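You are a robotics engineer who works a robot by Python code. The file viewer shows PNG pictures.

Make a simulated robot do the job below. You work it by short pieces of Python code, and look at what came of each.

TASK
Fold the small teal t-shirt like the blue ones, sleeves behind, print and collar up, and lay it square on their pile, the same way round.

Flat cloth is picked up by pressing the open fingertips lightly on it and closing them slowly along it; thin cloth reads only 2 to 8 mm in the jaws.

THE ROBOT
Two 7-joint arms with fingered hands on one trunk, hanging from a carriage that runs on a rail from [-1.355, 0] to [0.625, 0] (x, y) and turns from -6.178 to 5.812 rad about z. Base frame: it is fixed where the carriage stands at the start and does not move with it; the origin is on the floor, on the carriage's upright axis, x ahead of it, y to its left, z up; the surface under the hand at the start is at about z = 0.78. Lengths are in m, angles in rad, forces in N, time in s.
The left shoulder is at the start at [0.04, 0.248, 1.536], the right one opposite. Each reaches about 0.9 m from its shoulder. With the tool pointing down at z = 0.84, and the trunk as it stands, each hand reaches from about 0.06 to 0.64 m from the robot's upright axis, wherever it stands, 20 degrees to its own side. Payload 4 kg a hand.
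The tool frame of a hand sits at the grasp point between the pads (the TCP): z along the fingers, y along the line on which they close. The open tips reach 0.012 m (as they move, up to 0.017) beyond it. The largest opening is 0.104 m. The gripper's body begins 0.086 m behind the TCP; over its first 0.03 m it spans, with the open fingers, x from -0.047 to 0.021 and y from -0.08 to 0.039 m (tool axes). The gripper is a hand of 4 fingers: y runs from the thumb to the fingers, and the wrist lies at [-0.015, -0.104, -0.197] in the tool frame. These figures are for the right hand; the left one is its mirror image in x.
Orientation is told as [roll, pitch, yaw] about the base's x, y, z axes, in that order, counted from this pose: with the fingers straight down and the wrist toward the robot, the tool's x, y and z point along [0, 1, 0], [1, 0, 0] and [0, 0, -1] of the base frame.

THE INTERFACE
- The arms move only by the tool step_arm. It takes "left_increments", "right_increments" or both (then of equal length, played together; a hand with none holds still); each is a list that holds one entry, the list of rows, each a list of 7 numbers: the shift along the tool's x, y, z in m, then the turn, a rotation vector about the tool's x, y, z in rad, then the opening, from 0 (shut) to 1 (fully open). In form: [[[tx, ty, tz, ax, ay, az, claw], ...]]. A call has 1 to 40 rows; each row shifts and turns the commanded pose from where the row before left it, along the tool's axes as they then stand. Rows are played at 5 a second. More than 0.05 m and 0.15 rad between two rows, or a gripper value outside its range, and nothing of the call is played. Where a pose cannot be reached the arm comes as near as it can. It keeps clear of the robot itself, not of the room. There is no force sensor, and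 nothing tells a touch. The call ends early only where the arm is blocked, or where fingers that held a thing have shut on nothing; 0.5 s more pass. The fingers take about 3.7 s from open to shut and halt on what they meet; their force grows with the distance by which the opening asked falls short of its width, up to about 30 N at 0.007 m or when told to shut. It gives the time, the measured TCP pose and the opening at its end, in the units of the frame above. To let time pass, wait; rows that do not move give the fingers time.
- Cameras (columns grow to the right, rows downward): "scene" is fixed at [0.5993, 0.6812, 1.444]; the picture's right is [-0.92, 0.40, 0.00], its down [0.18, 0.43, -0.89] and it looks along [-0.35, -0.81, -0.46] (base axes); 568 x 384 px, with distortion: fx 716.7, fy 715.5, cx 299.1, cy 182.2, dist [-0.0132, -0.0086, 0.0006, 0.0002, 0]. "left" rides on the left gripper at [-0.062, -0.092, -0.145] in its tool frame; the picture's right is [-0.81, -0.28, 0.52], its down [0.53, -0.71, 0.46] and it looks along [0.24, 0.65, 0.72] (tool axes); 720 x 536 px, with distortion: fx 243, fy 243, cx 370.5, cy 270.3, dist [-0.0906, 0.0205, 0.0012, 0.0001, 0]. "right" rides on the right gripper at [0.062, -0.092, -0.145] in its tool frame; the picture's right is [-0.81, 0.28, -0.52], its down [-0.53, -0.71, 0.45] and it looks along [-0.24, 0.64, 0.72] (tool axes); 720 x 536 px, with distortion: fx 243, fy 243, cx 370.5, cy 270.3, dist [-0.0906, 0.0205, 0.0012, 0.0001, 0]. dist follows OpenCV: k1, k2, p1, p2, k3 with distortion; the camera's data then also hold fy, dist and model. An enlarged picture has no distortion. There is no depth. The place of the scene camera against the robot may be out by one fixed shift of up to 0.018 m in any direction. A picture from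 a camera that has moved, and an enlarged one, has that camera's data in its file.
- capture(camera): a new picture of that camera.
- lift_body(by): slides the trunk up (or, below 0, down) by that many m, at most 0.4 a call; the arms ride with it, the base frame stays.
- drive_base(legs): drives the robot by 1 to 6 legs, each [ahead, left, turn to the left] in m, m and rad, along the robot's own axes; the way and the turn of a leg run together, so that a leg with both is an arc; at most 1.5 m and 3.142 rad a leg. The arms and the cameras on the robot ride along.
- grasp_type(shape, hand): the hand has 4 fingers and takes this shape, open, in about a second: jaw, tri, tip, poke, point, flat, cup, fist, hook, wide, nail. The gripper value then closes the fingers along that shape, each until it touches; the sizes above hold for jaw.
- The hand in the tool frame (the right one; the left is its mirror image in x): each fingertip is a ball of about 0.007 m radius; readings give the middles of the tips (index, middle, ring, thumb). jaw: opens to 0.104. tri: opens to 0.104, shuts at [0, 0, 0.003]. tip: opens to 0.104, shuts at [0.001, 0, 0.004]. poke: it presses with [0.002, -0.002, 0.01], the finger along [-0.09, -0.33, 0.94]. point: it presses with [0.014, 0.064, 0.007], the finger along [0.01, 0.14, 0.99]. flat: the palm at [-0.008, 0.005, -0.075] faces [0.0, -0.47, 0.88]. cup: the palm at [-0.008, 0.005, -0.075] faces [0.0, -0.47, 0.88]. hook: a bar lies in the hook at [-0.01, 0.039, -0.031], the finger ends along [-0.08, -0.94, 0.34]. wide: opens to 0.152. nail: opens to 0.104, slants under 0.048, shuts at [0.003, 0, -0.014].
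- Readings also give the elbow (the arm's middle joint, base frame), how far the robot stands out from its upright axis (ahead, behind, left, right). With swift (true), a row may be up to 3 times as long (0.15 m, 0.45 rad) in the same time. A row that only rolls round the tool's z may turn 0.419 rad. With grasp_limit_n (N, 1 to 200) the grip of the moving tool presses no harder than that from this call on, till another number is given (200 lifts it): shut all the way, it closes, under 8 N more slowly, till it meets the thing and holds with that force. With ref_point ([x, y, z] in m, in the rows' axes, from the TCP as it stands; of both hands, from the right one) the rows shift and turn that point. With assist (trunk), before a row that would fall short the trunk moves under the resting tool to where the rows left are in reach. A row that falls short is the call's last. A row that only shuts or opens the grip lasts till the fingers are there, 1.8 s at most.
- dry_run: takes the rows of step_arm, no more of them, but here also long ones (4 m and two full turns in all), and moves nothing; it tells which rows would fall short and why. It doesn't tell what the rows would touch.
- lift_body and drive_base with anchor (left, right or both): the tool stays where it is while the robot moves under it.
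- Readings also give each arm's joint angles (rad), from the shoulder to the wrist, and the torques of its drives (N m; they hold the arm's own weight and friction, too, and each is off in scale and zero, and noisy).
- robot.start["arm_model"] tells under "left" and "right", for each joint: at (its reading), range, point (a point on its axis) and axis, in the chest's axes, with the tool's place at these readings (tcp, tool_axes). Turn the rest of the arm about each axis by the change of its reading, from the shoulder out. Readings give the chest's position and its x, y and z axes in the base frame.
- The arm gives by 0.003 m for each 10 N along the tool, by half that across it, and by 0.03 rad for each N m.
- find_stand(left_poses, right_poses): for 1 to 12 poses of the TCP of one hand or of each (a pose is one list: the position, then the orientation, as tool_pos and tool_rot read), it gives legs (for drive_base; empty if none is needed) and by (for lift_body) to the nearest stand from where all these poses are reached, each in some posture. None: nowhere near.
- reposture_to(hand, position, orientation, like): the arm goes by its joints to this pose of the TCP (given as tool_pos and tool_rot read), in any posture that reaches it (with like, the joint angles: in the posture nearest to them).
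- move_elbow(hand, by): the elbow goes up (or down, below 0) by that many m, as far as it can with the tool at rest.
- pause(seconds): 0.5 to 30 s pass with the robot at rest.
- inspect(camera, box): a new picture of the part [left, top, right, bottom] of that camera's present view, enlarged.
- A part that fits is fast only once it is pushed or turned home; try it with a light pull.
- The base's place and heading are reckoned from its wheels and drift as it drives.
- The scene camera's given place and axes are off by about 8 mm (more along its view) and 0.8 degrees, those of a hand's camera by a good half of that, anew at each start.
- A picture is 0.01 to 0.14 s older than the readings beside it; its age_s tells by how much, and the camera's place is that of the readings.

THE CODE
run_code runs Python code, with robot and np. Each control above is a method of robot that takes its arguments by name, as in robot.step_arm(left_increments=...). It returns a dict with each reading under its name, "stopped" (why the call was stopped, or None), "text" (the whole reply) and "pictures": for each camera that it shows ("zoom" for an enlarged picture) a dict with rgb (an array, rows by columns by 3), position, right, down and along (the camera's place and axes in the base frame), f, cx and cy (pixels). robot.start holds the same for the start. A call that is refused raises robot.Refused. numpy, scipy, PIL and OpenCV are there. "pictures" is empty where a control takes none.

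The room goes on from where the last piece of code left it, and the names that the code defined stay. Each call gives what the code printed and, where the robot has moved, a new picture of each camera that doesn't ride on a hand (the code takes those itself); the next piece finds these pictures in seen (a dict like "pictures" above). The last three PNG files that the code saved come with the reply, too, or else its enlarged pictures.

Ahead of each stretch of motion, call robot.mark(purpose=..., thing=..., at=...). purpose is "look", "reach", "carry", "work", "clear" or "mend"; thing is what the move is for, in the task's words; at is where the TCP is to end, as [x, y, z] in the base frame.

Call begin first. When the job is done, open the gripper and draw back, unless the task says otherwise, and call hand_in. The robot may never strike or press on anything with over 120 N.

Request:
begin()

```text
The code runs in /workdir/runs/start0.
time: 0.0
left_tool_pos: [0.3875, 0.031, 1.0011]
left_tool_rot: [0.007, 0.007, 0.005]
left_grip_width: 0.1036
left_shape: jaw
left_fingertips: [[-0.0064, 0.0586, 0.0035], [0.0114, 0.0597, 0.0039], [0.0277, 0.0602, -0.0002], [-0.0002, -0.0591, 0.0024]]
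left_joint angles: [-0.098, 0.19, -0.754, 1.82, -0.405, -1.178, 0.862]
left_joint torques: [4.48, -5.3, 0.71, 5.98, -0.59, 0.62, 0.07]
left_elbow: [0.031, 0.289, 1.2131]
right_tool_pos: [0.3243, -0.3234, 1.0965]
right_tool_rot: [0.007, 0.005, 0.005]
right_grip_width: 0.1036
right_shape: jaw
right_fingertips: [[0.0059, 0.0578, 0.0031], [-0.0115, 0.0584, 0.0039], [-0.0281, 0.0594, -0.0002], [-0.0003, -0.0592, 0.002]]
right_joint angles: [-0.698, 0.36, 0.206, 2.358, 0.339, -1.038, 0.127]
right_joint torques: [-0.79, 4.47, 2.12, 8.69, -0.03, 0.71, 0.12]
right_elbow: [-0.1309, -0.3681, 1.286]
trunk travel left (down, up): [-0.658, 0.105]
robot x, y, heading: [0.0016, -0.0011, -0.0]
stands out: [0.46, 0.2, 0.36, 0.44]
chest position: [-0.0001, 0.0, 1.5364]
chest axes: [[1.0, 0.0, 0.0], [0.0, 1.0, 0.0], [0.0, 0.0, 1.0]]
at 0 s; pictures: scene
```

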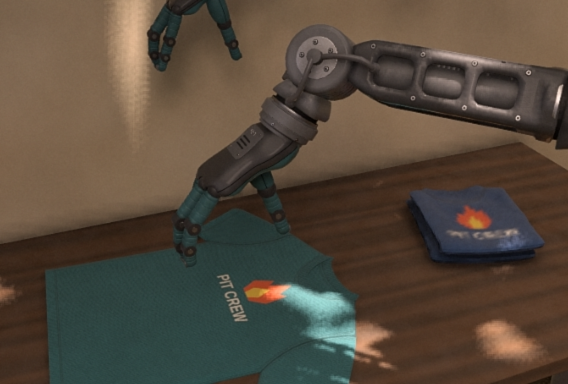

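```python
from PIL import Image
import cv2
print(robot.start.keys())
pics={}
for c in ['scene','left','right']:
    r=robot.capture(camera=c)
    p=r['pictures'][c]; pics[c]=p
    print(c,{k:v for k,v in p.items() if k!='rgb'})
    Image.fromarray(p['rgb']).resize((p['rgb'].shape[1]*2,p['rgb'].shape[0]*2),Image.LANCZOS).save(f'{c}0.png')
print(r['text'])
print(robot.start['arm_model'])
```

```text
dict_keys(['stopped', 'text', 'time', 'left_tool_pos', 'left_tool_rot', 'left_grip_width', 'left_shape', 'left_fingertips', 'left_joint angles', 'left_joint torques', 'left_elbow', 'right_tool_pos', 'right_tool_rot', 'right_grip_width', 'right_shape', 'right_fingertips', 'right_joint angles', 'right_joint torques', 'right_elbow', 'trunk travel left (down, up)', 'robot x, y, heading', 'stands out', 'chest position', 'chest axes', 'pictures', 'arm_model'])
scene {'position': array([0.5993, 0.6812, 1.444 ]), 'right': array([-0.9181,  0.3963,  0.    ]), 'down': array([ 0.1843,  0.4269, -0.8853]), 'along': array([-0.3509, -0.8128, -0.4649]), 'f': 716.7, 'cx': 299.1, 'cy': 182.2, 'fy': 715.5, 'dist': array([-0.0132, -0.0086,  0.0006,  0.0002,  0.    ]), 'model': 'radial', 'age_s': 0.062}
left {'position': array([ 0.2973, -0.0327,  1.1465]), 'right': array([-0.2756, -0.8076, -0.5213]), 'down': array([-0.7182,  0.5335, -0.4469]), 'along': array([ 0.6391,  0.2511, -0.7271]), 'f': 243.0, 'cx': 370.5, 'cy': 270.3, 'fy': 243.0, 'dist': array([-0.0906,  0.0205,  0.0012,  0.0001,  0.    ]), 'model': 'radial', 'age_s': 0.041}
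right {'position': array([ 0.2331, -0.2621,  1.243 ]), 'right': array([ 0.2817, -0.8123,  0.5106]), 'down': array([-0.7137, -0.5332, -0.4544]), 'along': array([ 0.6414, -0.2364, -0.7299]), 'f': 243.0, 'cx': 370.5, 'cy': 270.3, 'fy': 243.0, 'dist': array([-0.0906,  0.0205,  0.0012,  0.0001,  0.    ]), 'model': 'radial', 'age_s': 0.047}
taken
{'left': {'at': [-0.09844, 0.19094, -0.75451, 1.82038, -0.40561, -1.17792, 0.86219], 'range': [[-1.15192, 2.96706], [-0.40143, 2.56563], [-2.56563, 2.56563], [0.03491, 2.51327], [-2.86234, 2.86234], [-2.00713, 2.00713], [-3.00197, 3.00197]], 'point': [[0.04, 0.1765, 0.0], [0.04, 0.2483, 0.0], [0.0306, 0.2667, -0.0951], [0.0306, 0.2892, -0.3232], [0.1135, 0.2111, -0.3486], [0.2841, 0.0442, -0.3374], [0.317, 0.0446, -0.3816]], 'axis': [[0.0, -1.0, 0.0], [0.9952, 0.0, -0.0982], [0.0964, -0.1898, 0.9771], [-0.6953, -0.7153, -0.0703], [-0.714, 0.6986, -0.0467], [-0.6063, -0.6503, -0.4578], [-0.5969, -0.0084, 0.8023]], 'slides': [False, False, False, False, False, False, False], 'tcp': [0.3874, 0.031, -0.5354], 'tool_axes': [[-0.0045, 1.0, 0.0071], [1.0, 0.0045, -0.0061], [-0.0062, 0.0071, -1.0]]}, 'right': {'at': [-0.69743, 0.35919, 0.2063, 2.35811, 0.33859, -1.03777, 0.12723], 'range': [[-1.15192, 2.96706], [-0.40143, 2.56563], [-2.56563, 2.56563], [0.03491, 2.51327], [-2.86234, 2.86234], [-2.00713, 2.00713], [-3.00197, 3.00197]], 'point': [[0.04, -0.1765, 0.0], [0.04, -0.2483, 0.0], [-0.0185, -0.2825, -0.0698], [-0.1306, -0.3682, -0.2505], [-0.0152, -0.3672, -0.2669], [0.221, -0.3401, -0.2421], [0.2539, -0.3396, -0.2862]], 'axis': [[0.0, -1.0, 0.0], [-0.7665, 0.0, 0.6423], [-0.6013, -0.3515, -0.7176], [0.064, -0.9163, 0.3952], [0.9881, 0.1136, 0.1036], [0.1068, -0.9918, 0.0697], [0.5974, 0.0079, -0.8019]], 'slides': [False, False, False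, False, False, False, False], 'tcp': [0.3243, -0.3233, -0.4398], 'tool_axes': [[-0.0051, 1.0, 0.0061], [1.0, 0.0051, -0.0055], [-0.0055, 0.0061, -1.0]]}}
at 0 s; pictures: scene0.png, left0.png, right0.png
```

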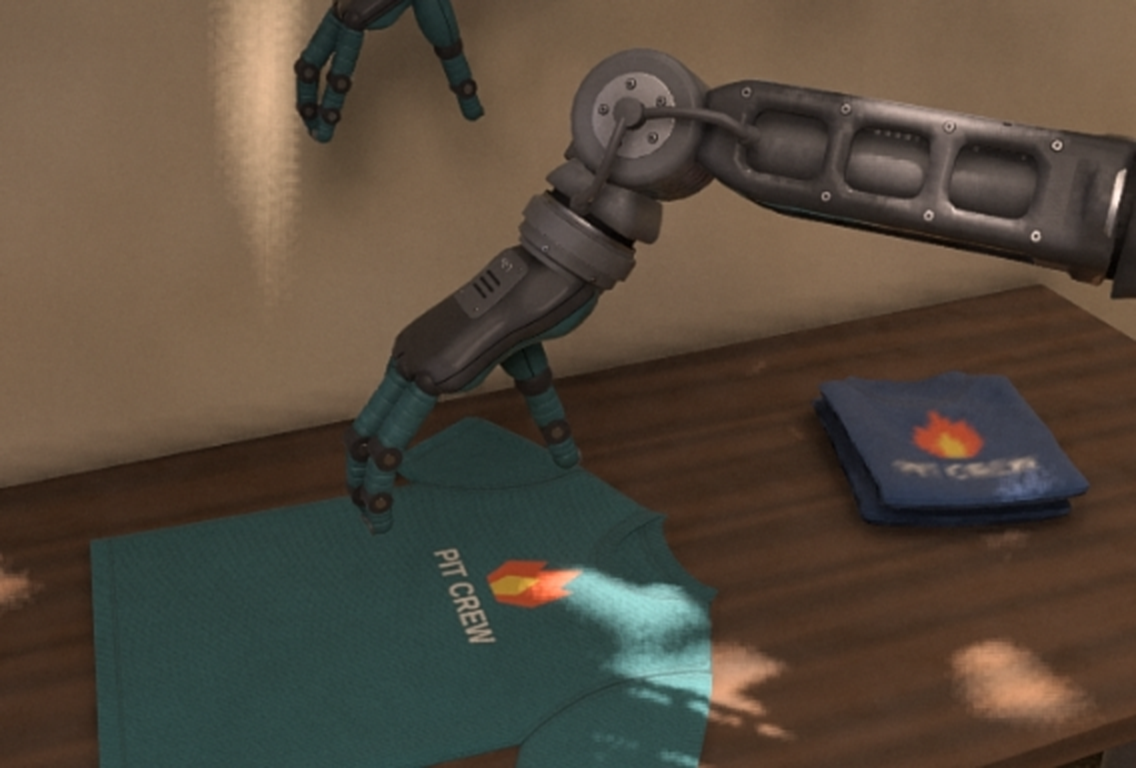

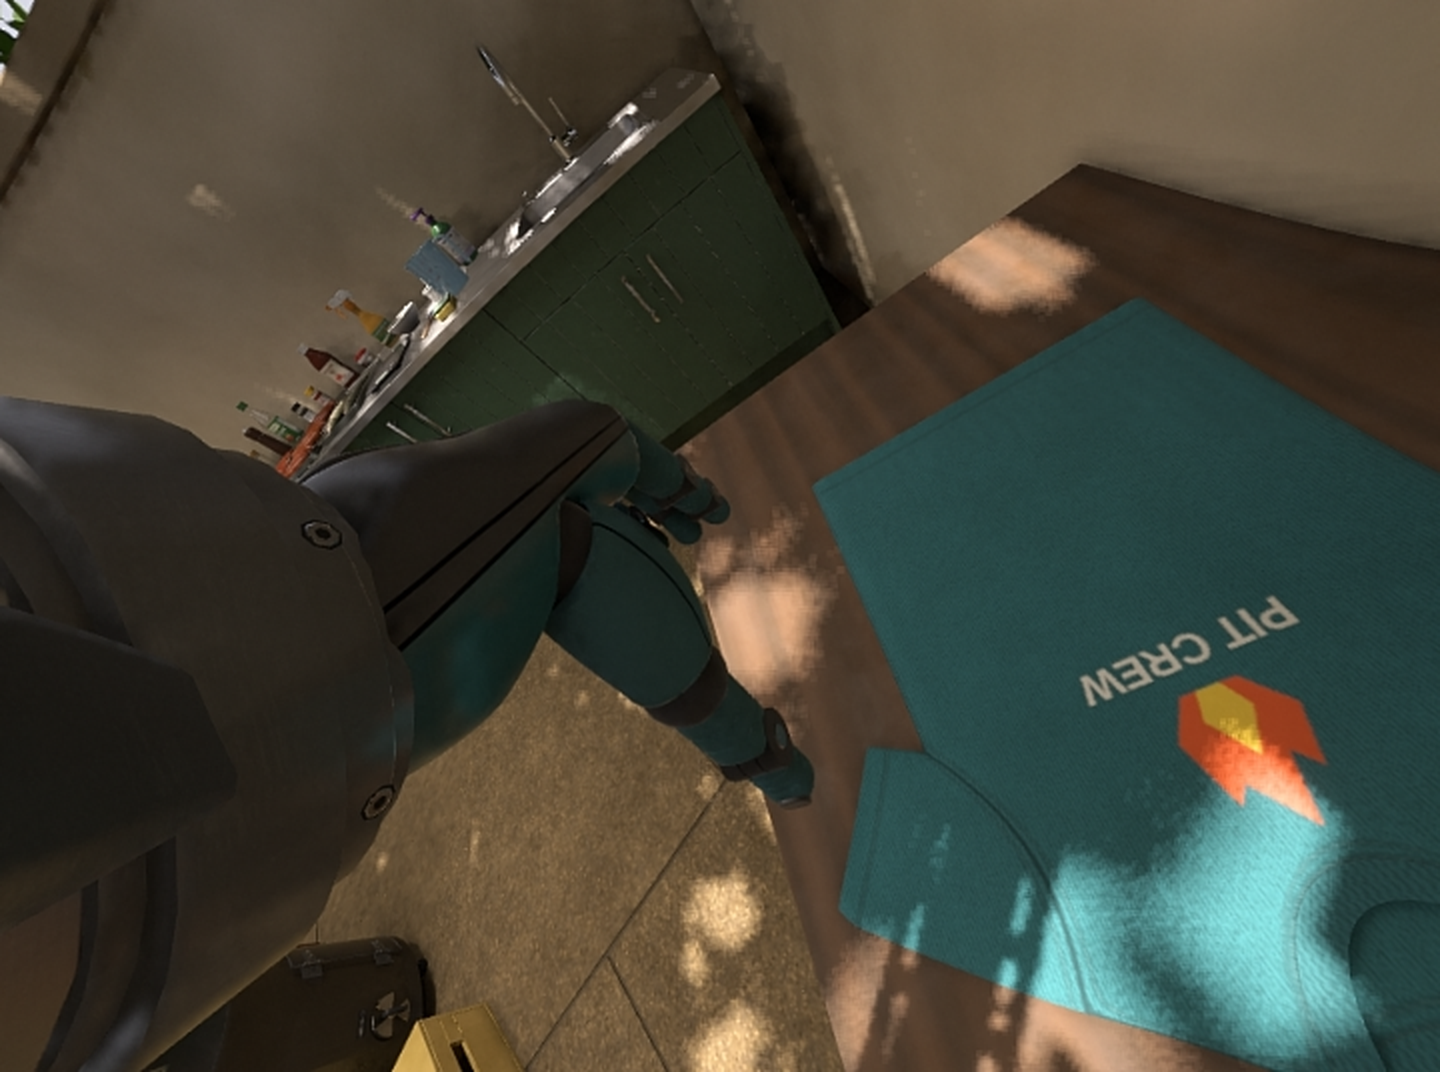

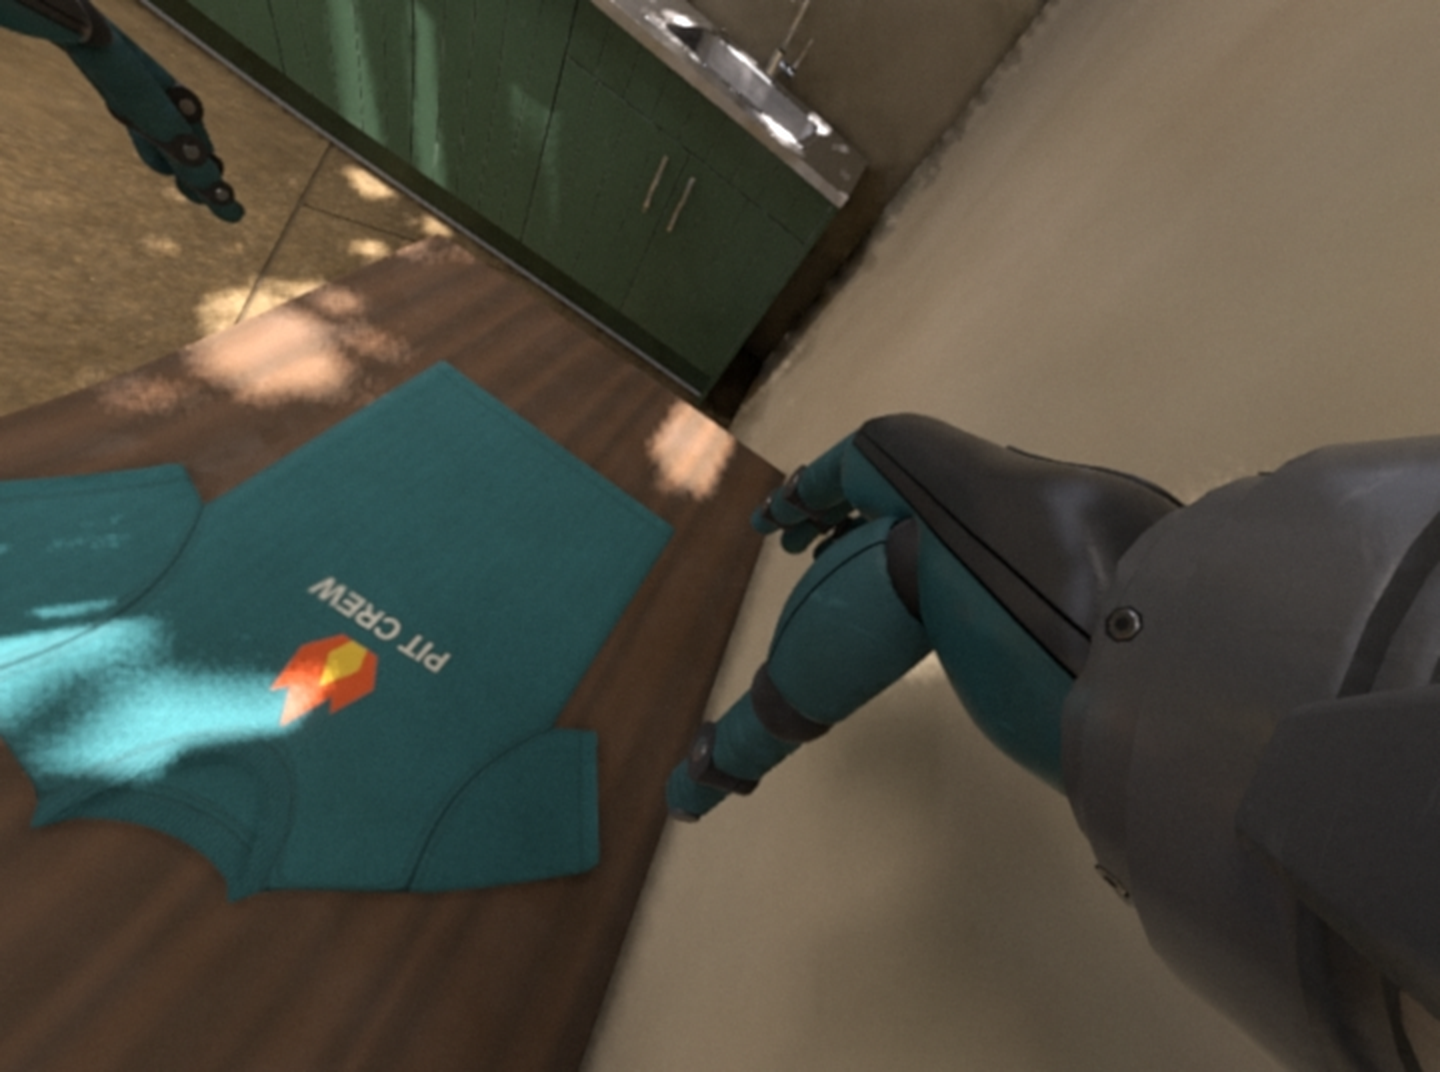

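```python
def proj(p,P):
    P=np.asarray(P,float); d=P-p['position']
    x=d@p['right']; y=d@p['down']; z=d@p['along']
    x=x/z;y=y/z
    if 'dist' in p and p['dist'] is not None:
        k1,k2,p1,p2,k3=p['dist']; r2=x*x+y*y
        q=1+k1*r2+k2*r2*r2+k3*r2**3
        x,y=x*q+2*p1*x*y+p2*(r2+2*x*x), y*q+p1*(r2+2*y*y)+2*p2*x*y
    u=p['f']*x+p['cx']; v=p.get('fy',p['f'])*y+p['cy']
    u=np.where(z>0,u,-1e4)
    return np.stack([u,v],-1)
def ray(p,uv):
    K=np.array([[p['f'],0,p['cx']],[0,p.get('fy',p['f']),p['cy']],[0,0,1]])
    D=np.array(p['dist'],float) if p.get('dist') is not None else np.zeros(5)
    xy=cv2.undistortPointsIter(np.array(uv,float).reshape(-1,1,2),K,D,None,None,(cv2.TERM_CRITERIA_COUNT,100,0)).reshape(-1,2)
    d=xy[:,:1]*p['right']+xy[:,1:]*p['down']+p['along']
    return d/np.linalg.norm(d,axis=1,keepdims=True)
def onz(p,uv,z=0.78):
    d=ray(p,uv); t=(z-p['position'][2])/d[:,2]
    return p['position']+d*t[:,None]
def ortho(p,z=0.78,xr=(-0.3,0.95),yr=(-0.55,0.3),s=1000,grid=True,gain=1.5):
    xs=np.arange(xr[0],xr[1],1/s); ys=np.arange(yr[1],yr[0],-1/s)
    X,Y=np.meshgrid(xs,ys); P=np.stack([X,Y,np.full_like(X,z)],-1)
    uv=proj(p,P).astype(np.float32)
    im=cv2.remap(p['rgb'],uv[...,0],uv[...,1],cv2.INTER_CUBIC)
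    im=np.clip(255*(im/255.)**(1/gain),0,255).astype(np.uint8)
    if grid:
        ov=im.copy()
        for x in np.arange(np.ceil(xr[0]*20-1e-6)/20,xr[1],0.05):
            u=int(round((x-xr[0])*s)); cv2.line(ov,(u,0),(u,im.shape[0]),(255,255,255),1)
        for y in np.arange(np.ceil(yr[0]*20-1e-6)/20,yr[1],0.05):
            v=int(round((yr[1]-y)*s)); cv2.line(ov,(0,v),(im.shape[1],v),(255,255,255),1)
        im=cv2.addWeighted(ov,0.25,im,0.75,0)
        for x in np.arange(np.ceil(xr[0]*10-1e-6)/10,xr[1],0.1):
            cv2.putText(im,f'{x:.1f}',(int(round((x-xr[0])*s))+2,14),0,0.45,(255,255,0),1)
        for y in np.arange(np.ceil(yr[0]*10-1e-6)/10,yr[1],0.1):
            cv2.putText(im,f'{y:.1f}',(2,int(round((yr[1]-y)*s))-2),0,0.45,(255,255,0),1)
    return im
for c in pics: Image.fromarray(ortho(pics[c])).save(f'o_{c}.png')
```

```text
at 0 s; pictures: o_scene.png, o_left.png, o_right.png
```

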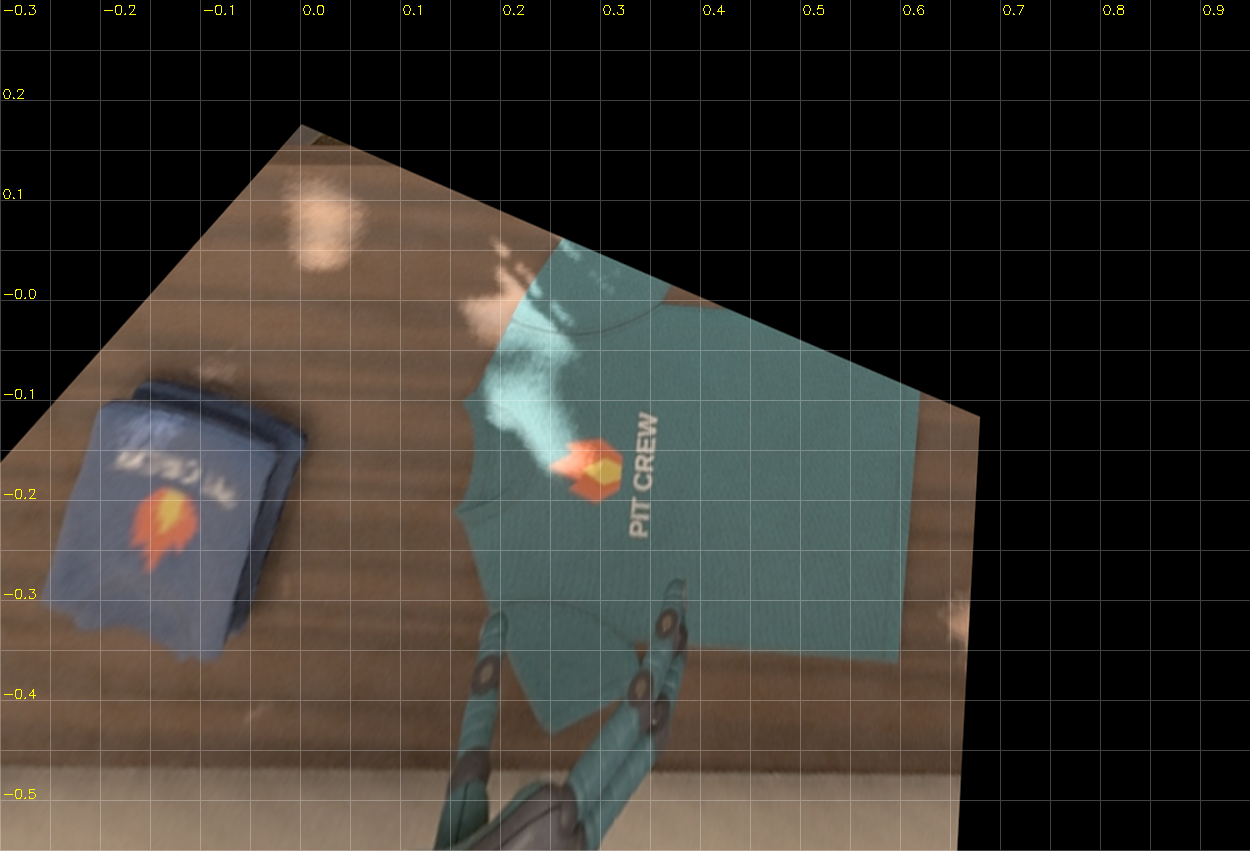

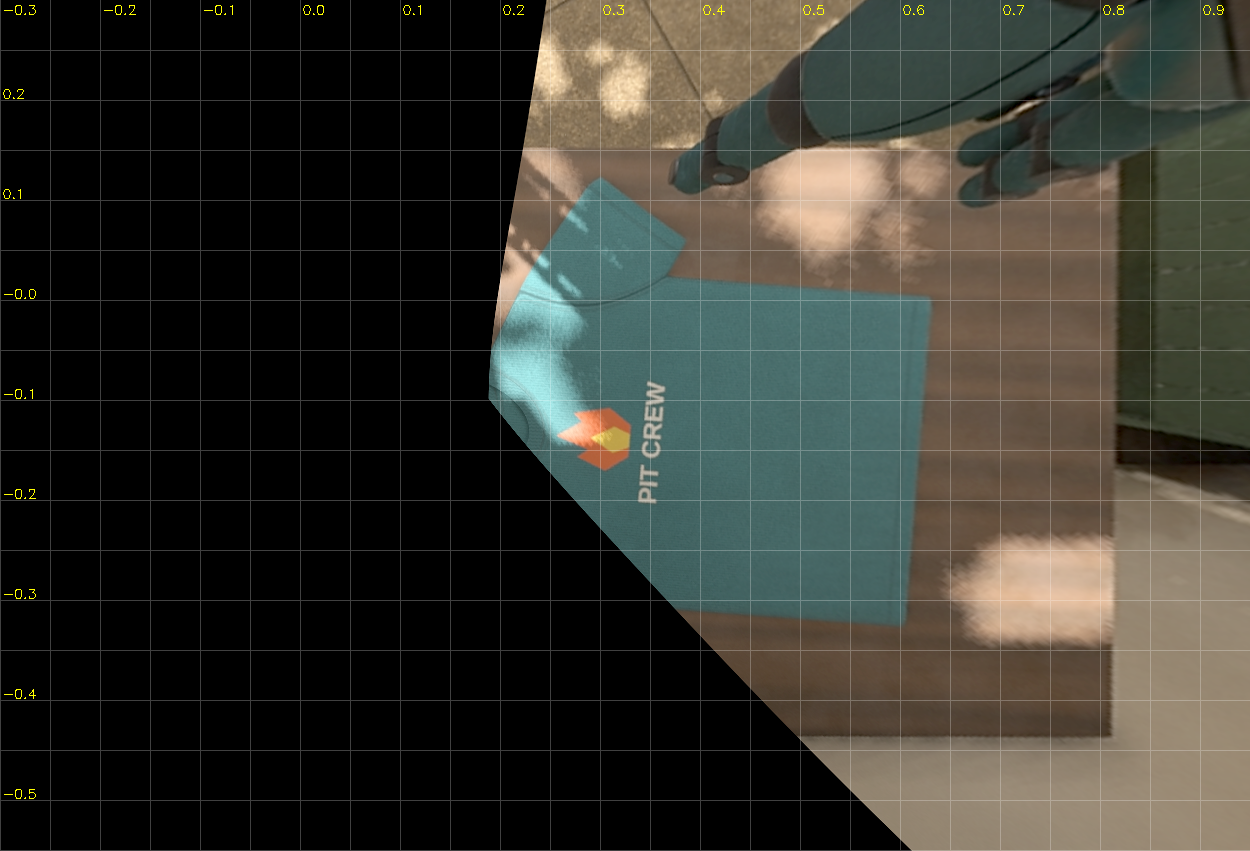

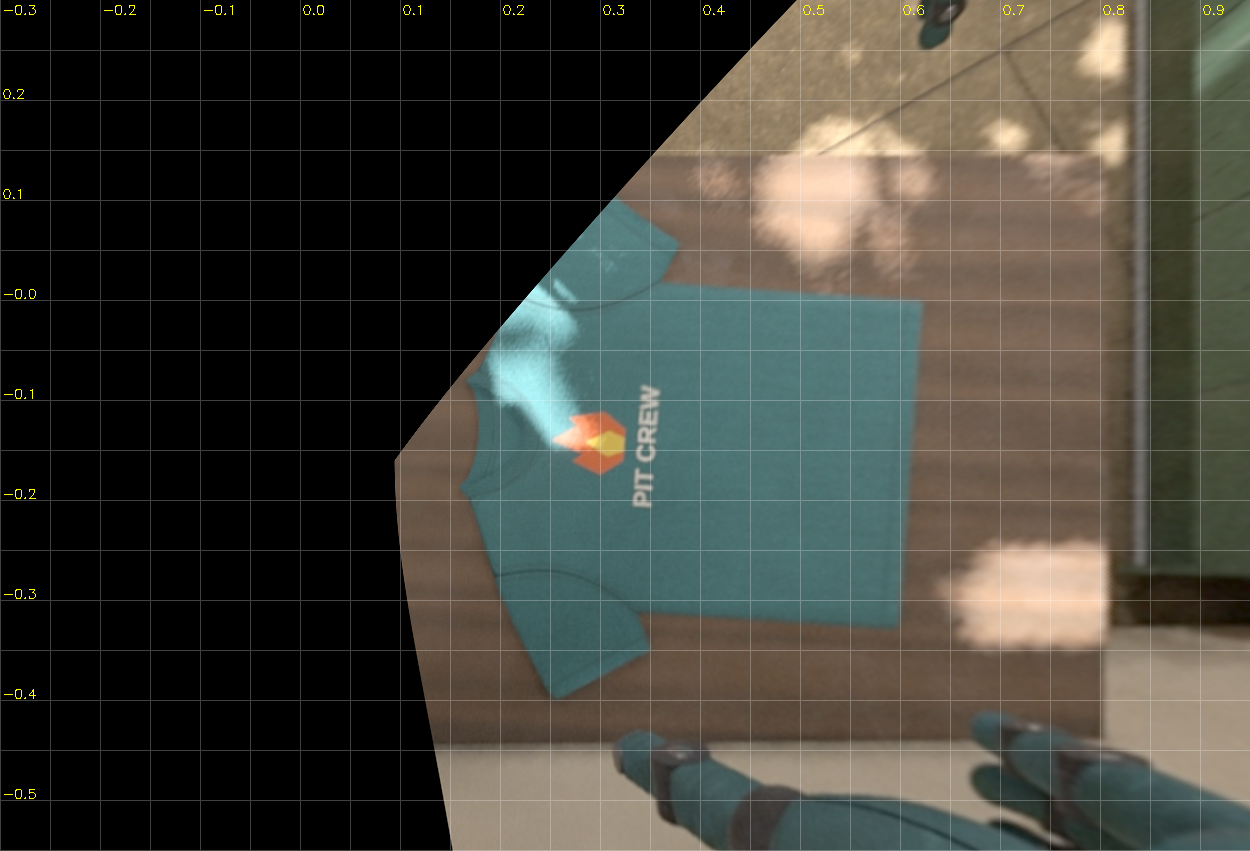

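```python
r=robot.inspect(camera='scene',box=[395,165,560,280]); z1=r['pictures']['zoom']; print(z1['rgb'].shape,{k:v for k,v in z1.items() if k!='rgb'})
def gam(a,g=1.6): return np.clip(255*(a/255.)**(1/g),0,255).astype(np.uint8)
Image.fromarray(gam(z1['rgb'])).resize((z1['rgb'].shape[1]*2,z1['rgb'].shape[0]*2),Image.LANCZOS).save('z1.png')
r=robot.inspect(camera='scene',box=[200,200,400,384]); z2=r['pictures']['zoom']
Image.fromarray(gam(z2['rgb'])).resize((z2['rgb'].shape[1]*2,z2['rgb'].shape[0]*2),Image.LANCZOS).save('z2.png')
r=robot.inspect(camera='right',box=[0,300,220,500]); z3=r['pictures']['zoom']
Image.fromarray(gam(z3['rgb'])).resize((z3['rgb'].shape[1]*2,z3['rgb'].shape[0]*2),Image.LANCZOS).save('z3.png')
```

```text
(383, 568, 3) {'position': array([0.5993, 0.6812, 1.444 ]), 'right': array([-0.9181,  0.3963,  0.    ]), 'down': array([ 0.1843,  0.4269, -0.8853]), 'along': array([-0.3509, -0.8128, -0.4649]), 'f': 2379.1, 'cx': -309.2, 'cy': 57.3, 'age_s': 0.062}
at 0 s; pictures: z1.png, z2.png, z3.png
```

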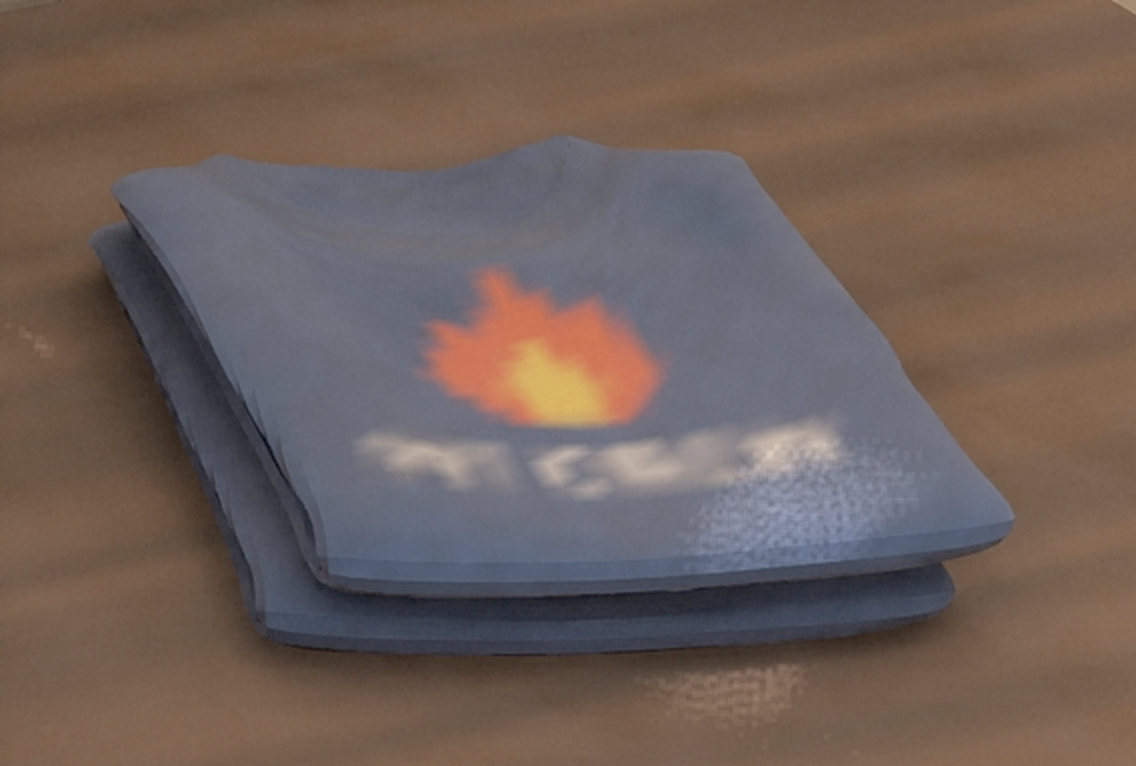

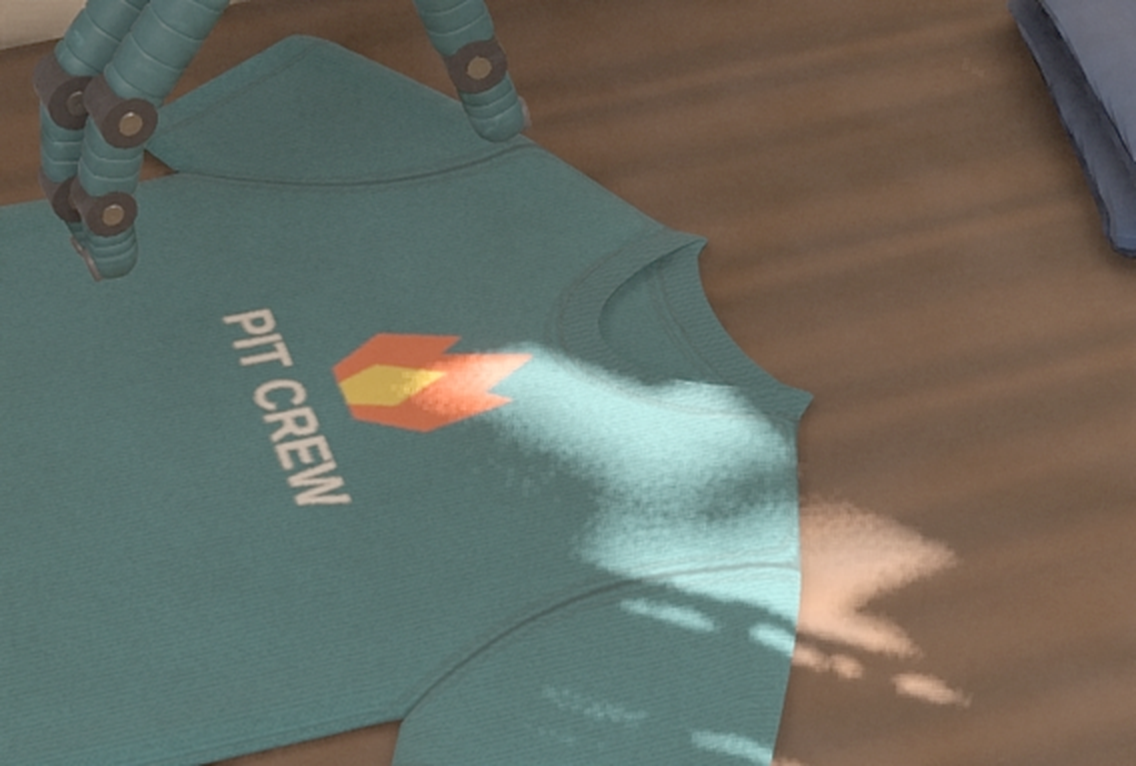

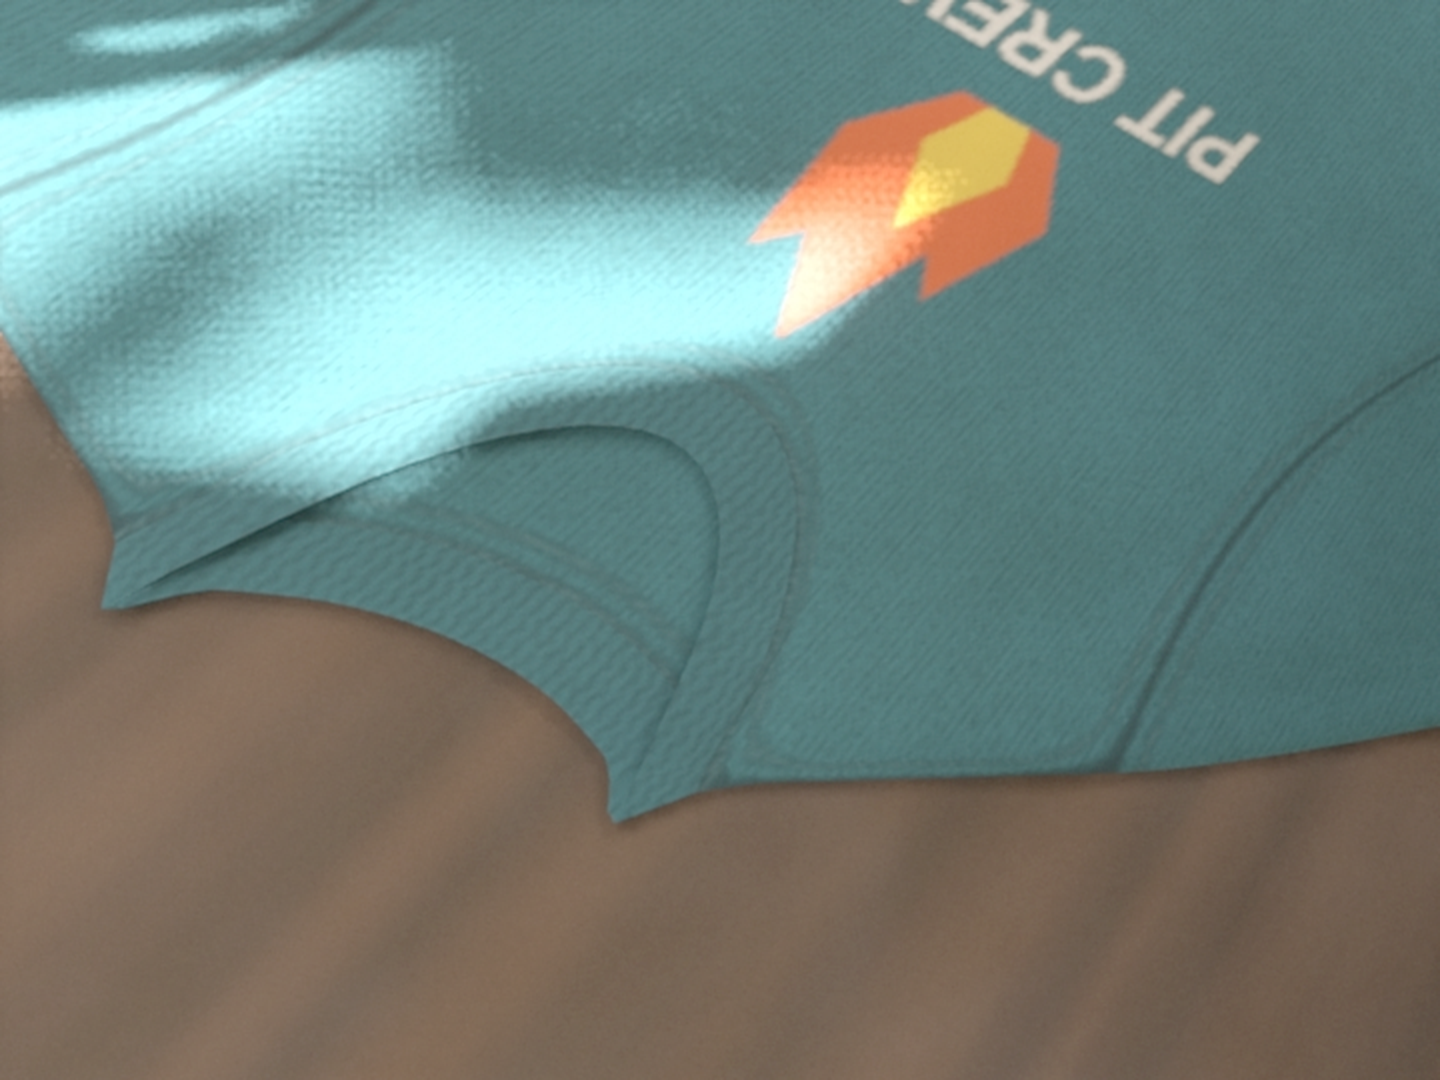

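```python
from scipy.spatial.transform import Rotation as Rot
from scipy.optimize import least_squares
# pixel picks in the 2x pictures
F={
'hemR':{'left':(1140,297),'right':(672,527),'scene':(91,541)},
'hemL':{'left':(814,487),'right':(443,361)},
'pitL':{'left':(925,752),'right':(203,504),'scene':(523,743)},
'slvL_low':{'left':(869,747),'right':(181,464)},
'slvL_top':{'left':(838,916)},
'pitR':{'right':(553,728),'scene':(410,483)},
'slvR_low':{'right':(597,732)},
'slvR_top':{'right':(599,868),'scene':(472,416)},
'neckR':{'right':(233,902),'scene':(664,518)},
'neckL':{'right':(31,827),'scene':(717,591)},
'flame_tip':{'left':(1325,826),'right':(282,725),'scene':(583,570)},
'flame_tR':{'left':(1327,766),'right':(330,713),'scene':(546,561)},
'flame_tL':{'left':(1245,806),'right':(271,689),'scene':(572,594)},
'shR':{'right':(410,890)},
'shL':{'left':(1091,1012),'scene':(712,672)},
'tabfar':{'left':(1082,164)},
}
for k,v in F.items():
    s=k.ljust(10)
    for c,uv in v.items():
        s+=f' {c}:{onz(pics[c],[(uv[0]/2-0.25,uv[1]/2-0.25)],0.783)[0][:2].round(4)}'
    if 'left' in v and 'right' in v:
        A=np.zeros((3,3));b=np.zeros(3)
        for c in ['left','right']:
            d=ray(pics[c],[(v[c][0]/2-.25,v[c][1]/2-.25)])[0];M=np.eye(3)-np.outer(d,d);A+=M;b+=M@pics[c]['position']
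        s+=f' tri {np.linalg.solve(A,b).round(4)}'
    print(s)
print('wall-floor', onz(pics['right'],[(365,210)],0), onz(pics['left'],[(436,153)],0))
print('counter corner', onz(pics['right'],[(433,86)],0.9), onz(pics['left'],[(358,38)],0.9))
print('table far corner scene', onz(pics['scene'],[(521,142),(567,168)],0.78))
for c in ['left','right']:
    im=gam(pics[c]['rgb'],2.0)
    Image.fromarray(im).resize((1440,1072),Image.LANCZOS).save(f'g_{c}.png')
```

```text
hemR       left:[ 0.5993 -0.323 ] right:[ 0.5952 -0.323 ] scene:[ 0.5966 -0.3562] tri [ 0.5981 -0.3231  0.7819]
hemL       left:[0.6237 0.0013] right:[ 0.618  -0.0044] tri [0.6286 0.0017 0.774 ]
pitL       left:[0.3655 0.0238] right:[0.3591 0.0177] scene:[ 0.3594 -0.0006] tri [0.3657 0.0265 0.7683]
slvL_low   left:[0.3846 0.0583] right:[0.3779 0.0539] tri [0.3844 0.0614 0.7719]
slvL_top   left:[0.2967 0.1236]
pitR       right:[ 0.3356 -0.3131] scene:[ 0.3354 -0.3383]
slvR_low   right:[ 0.3494 -0.3498]
slvR_top   right:[ 0.2533 -0.4002] scene:[ 0.249  -0.4272]
neckR      right:[ 0.1596 -0.1893] scene:[ 0.1587 -0.2036]
neckL      right:[ 0.1664 -0.0812] scene:[ 0.1648 -0.0977]
flame_tip  left:[ 0.2564 -0.1344] right:[ 0.2522 -0.1409] scene:[ 0.2481 -0.1632] tri [ 0.2538 -0.1378  0.7701]
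flame_tR   left:[ 0.2763 -0.1549] right:[ 0.272  -0.1611] scene:[ 0.2702 -0.1857] tri [ 0.2743 -0.1587  0.7707]
flame_tL   left:[ 0.2733 -0.113 ] right:[ 0.269  -0.1184] scene:[ 0.2678 -0.138 ] tri [ 0.2712 -0.1152  0.7716]
shR        right:[ 0.1955 -0.278 ]
shL        left:[0.2197 0.0077] scene:[ 0.2118 -0.015 ]
tabfar     left:[ 0.803  -0.4325]
wall-floor [[ 1.84267744 -0.4297631   0.        ]] [[ 1.92084074 -0.4531168   0.        ]]
counter corner [[ 2.2036152  -0.30576769  0.9       ]] [[ 1.76532845 -0.30212447  0.9       ]]
table far corner scene [[-0.43403728 -0.46106696  0.78      ]
 [-0.43761562 -0.31789622  0.78      ]]
at 0 s; pictures: g_left.png, g_right.png
```

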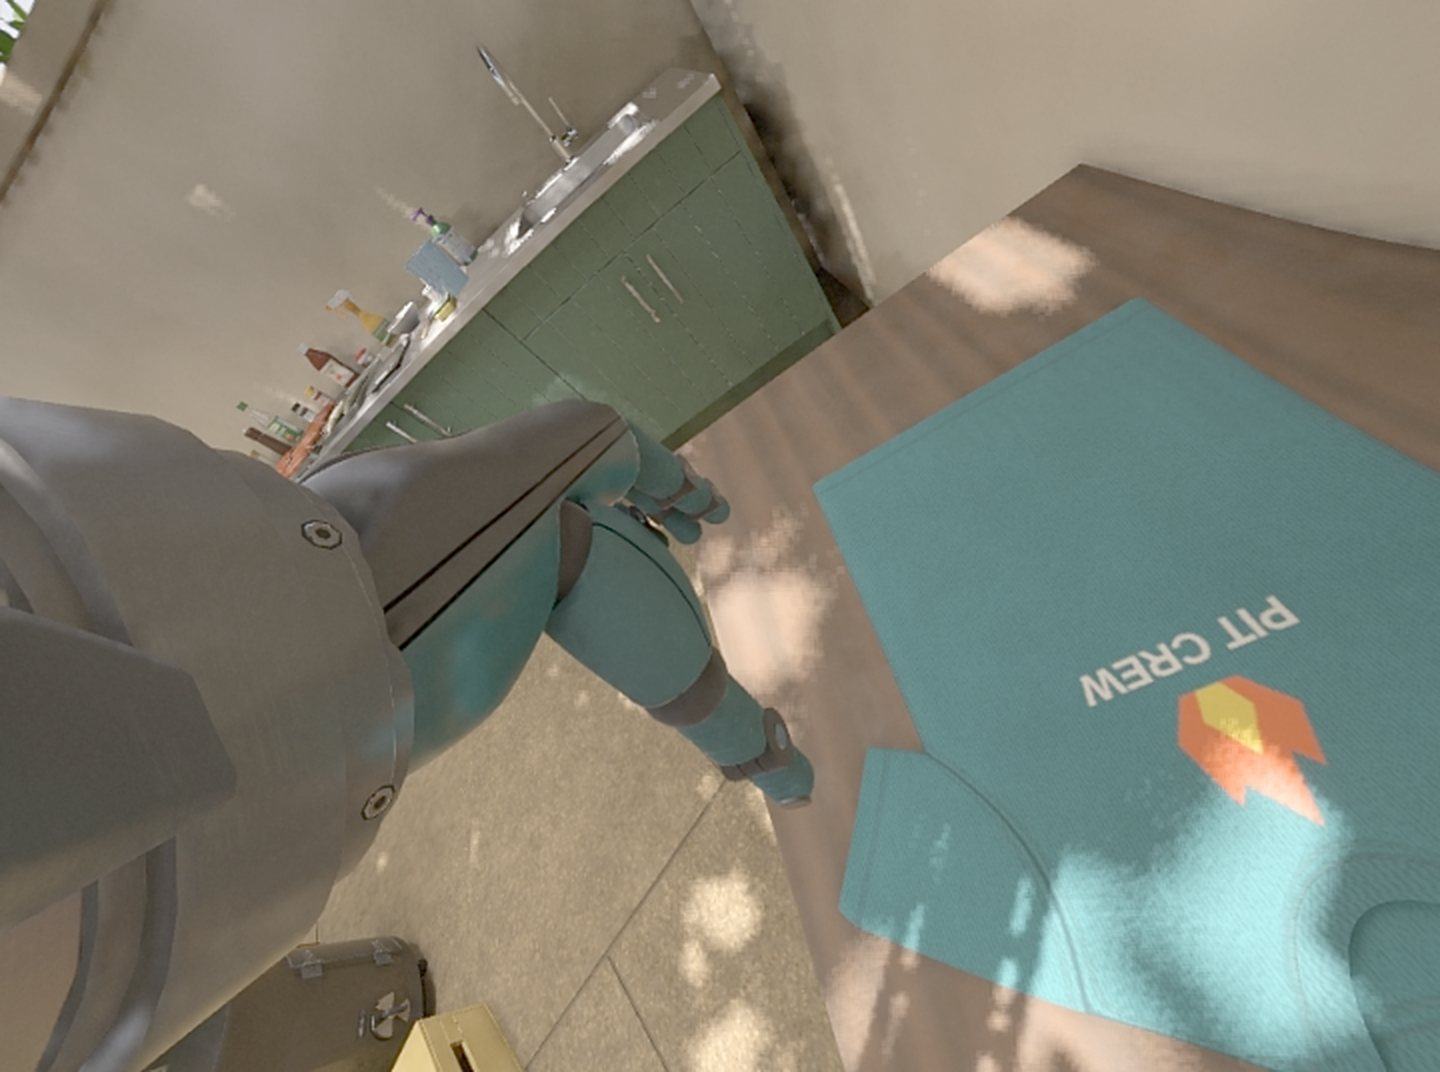

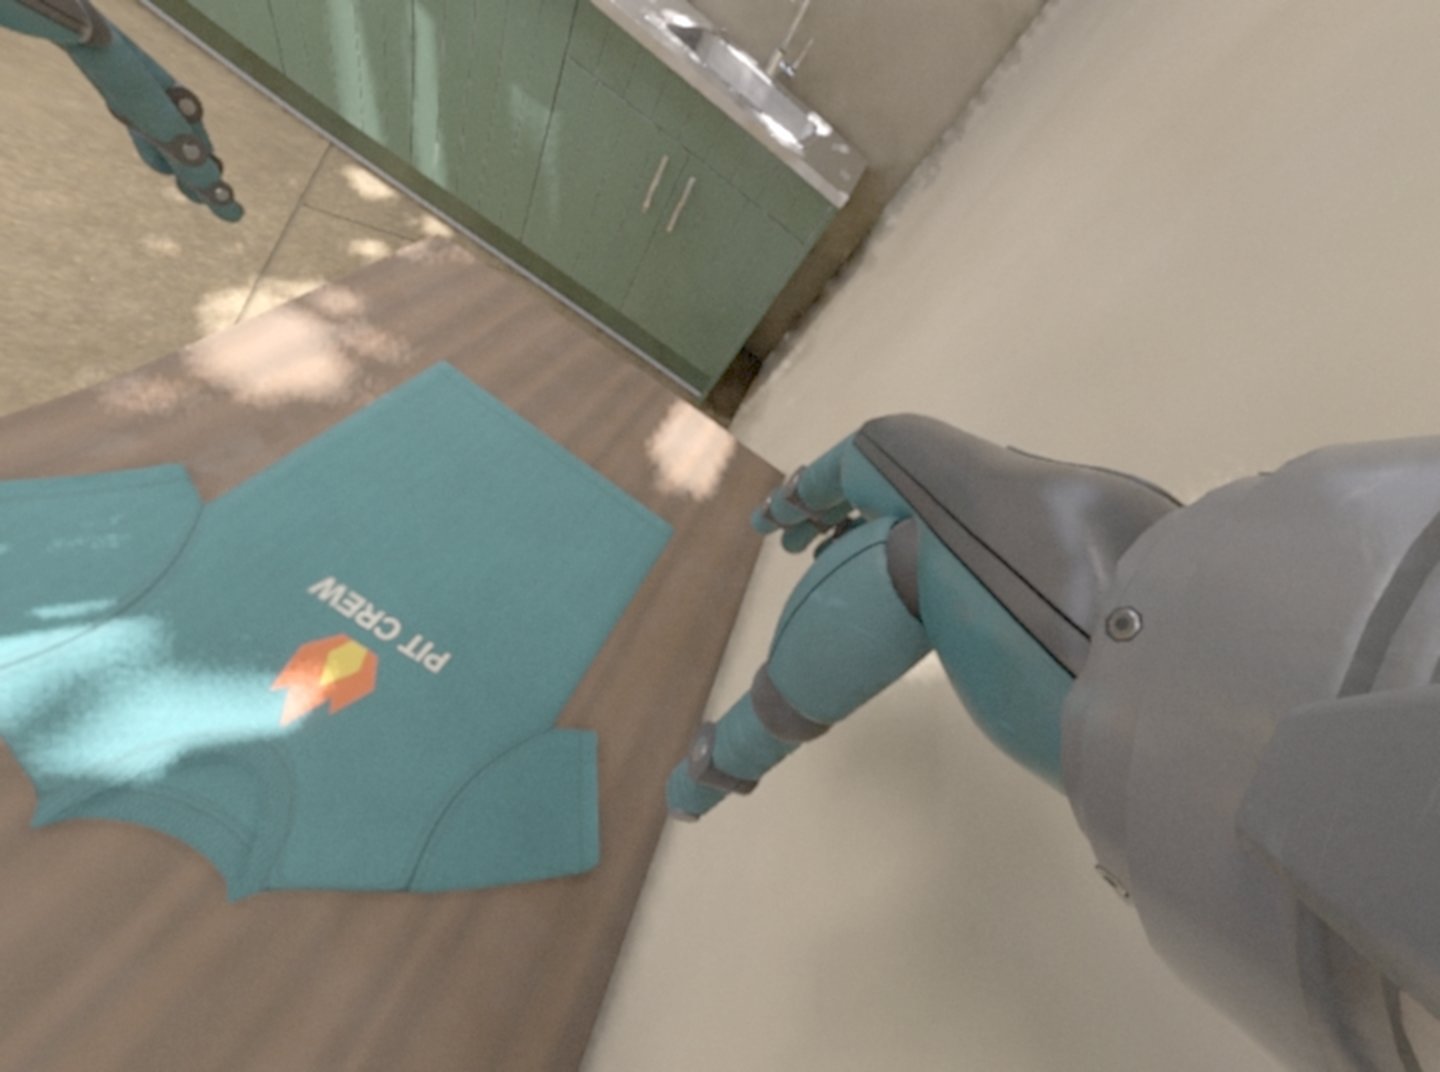

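```python
def adj(p,d):
    R=Rot.from_rotvec(d[3:]).as_matrix(); q=dict(p)
    q['position']=p['position']+d[:3]
    for k in ['right','down','along']: q[k]=R@p[k]
    return q
names=list(F); cams=['left','right','scene']
sig={'left':[.005]*3+[.008]*3,'right':[.005]*3+[.008]*3,'scene':[.011]*3+[.01]*3}
X0=np.array([onz(pics[list(F[k])[0]],[np.array(list(F[k].values())[0])/2])[0][:2] for k in names])
def res(x):
    z=x[18]; X=x[19:].reshape(-1,2); r=[]
    for i,c in enumerate(cams):
        q=adj(pics[c],x[6*i:6*i+6]); r+=list(x[6*i:6*i+6]/sig[c])
        for j,k in enumerate(names):
            if c in F[k]: r+=list((proj(q,[*X[j],z])-(np.array(F[k][c])/2-.25))/0.8)
    r.append((z-0.783)/0.005)
    return np.array(r)
s=least_squares(res,np.r_[np.zeros(18),0.783,X0.ravel()],loss='soft_l1')
dcam={c:s.x[6*i:6*i+6] for i,c in enumerate(cams)}
print({c:v.round(4) for c,v in dcam.items()}, s.x[18], s.cost)
L={k:s.x[19:].reshape(-1,2)[j] for j,k in enumerate(names)}
neck=(L['neckL']+L['neckR'])/2; hem=(L['hemL']+L['hemR'])/2
eu=(hem-neck)/np.linalg.norm(hem-neck); ev=np.array([-eu[1],eu[0]])
print('axis',np.degrees(np.arctan2(eu[1],eu[0])),neck,hem)
for k in L: print(k,L[k].round(4),np.round([(L[k]-neck)@eu,(L[k]-neck)@ev],4))
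zz=adj(z1,dcam['scene'])
for zt in [0.80,0.81,0.82]:
    P=onz(zz,np.array([(113,187),(742,155),(1013,520),(325,560),(220,155),(566,136),(490,268)])/2,zt)
    print(zt,P[:,:2].round(3).tolist(),[np.linalg.norm(P[i]-P[(i+1)%4]).round(3) for i in range(4)])
print(onz(zz,np.array([(92,245),(265,638),(952,600)])/2,0.785).round(3))
Image.fromarray(ortho(zz,z=0.81,xr=(-0.3,0.1),yr=(-0.4,0.0),s=2500)).save('o_pile.png')
```

```text
{'left': array([-0.0016, -0.0038,  0.0006,  0.0011,  0.0053,  0.0044]), 'right': array([ 0.0008,  0.0021,  0.0003,  0.0014, -0.0004, -0.0041]), 'scene': array([ 0.0041,  0.0062, -0.0088,  0.0054,  0.01  ,  0.0004])} 0.7835447441143643 8.376307657828832
axis -3.936980441598888 [ 0.16459557 -0.13197092] [ 0.60720895 -0.16243229]
hemR [ 0.5949 -0.323 ] [ 0.4424 -0.161 ]
hemL [ 0.6195 -0.0019] [0.4449 0.161 ]
pitL [0.3614 0.0203] [0.1859 0.1654]
slvL_low [0.3803 0.0558] [0.2023 0.2021]
slvL_top [0.2924 0.1203] [0.1102 0.2604]
pitR [ 0.3372 -0.3106] [ 0.1844 -0.1664]
slvR_low [ 0.3499 -0.3475] [ 0.1997 -0.2023]
slvR_top [ 0.2536 -0.3974] [ 0.107  -0.2587]
neckR [ 0.161  -0.1859] [ 0.0001 -0.054 ]
neckL [ 0.1682 -0.0781] [-0.0001  0.054 ]
flame_tip [ 0.2533 -0.1382] [ 0.0889 -0.0002]
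flame_tR [ 0.2735 -0.1587] [ 0.1104 -0.0192]
flame_tL [ 0.2702 -0.1163] [0.1043 0.0228]
shR [ 0.1964 -0.2751] [ 0.0415 -0.1406]
shL [0.2157 0.0041] [0.0416 0.1393]
tabfar [ 0.7969 -0.4304] [ 0.6513 -0.2543]
0.8 [[-0.053, -0.301], [-0.23, -0.25], [-0.171, -0.067], [-0.002, -0.117], [-0.092, -0.306], [-0.19, -0.278], [-0.125, -0.223]] [np.float64(0.183), np.float64(0.192), np.float64(0.176), np.float64(0.191)]
0.81 [[-0.043, -0.286], [-0.216, -0.235], [-0.159, -0.055], [0.007, -0.104], [-0.081, -0.29], [-0.177, -0.263], [-0.113, -0.208]] [np.float64(0.18), np.float64(0.189), np.float64(0.173), np.float64(0.188)]
0.82 [[-0.033, -0.27], [-0.203, -0.22], [-0.147, -0.043], [0.017, -0.091], [-0.07, -0.275], [-0.165, -0.248], [-0.102, -0.194]] [np.float64(0.178), np.float64(0.186), np.float64(0.171), np.float64(0.185)]
[[-0.046 -0.297  0.785]
 [ 0.016 -0.112  0.785]
 [-0.151 -0.061  0.785]]
at 0 s; pictures: o_pile.png
```

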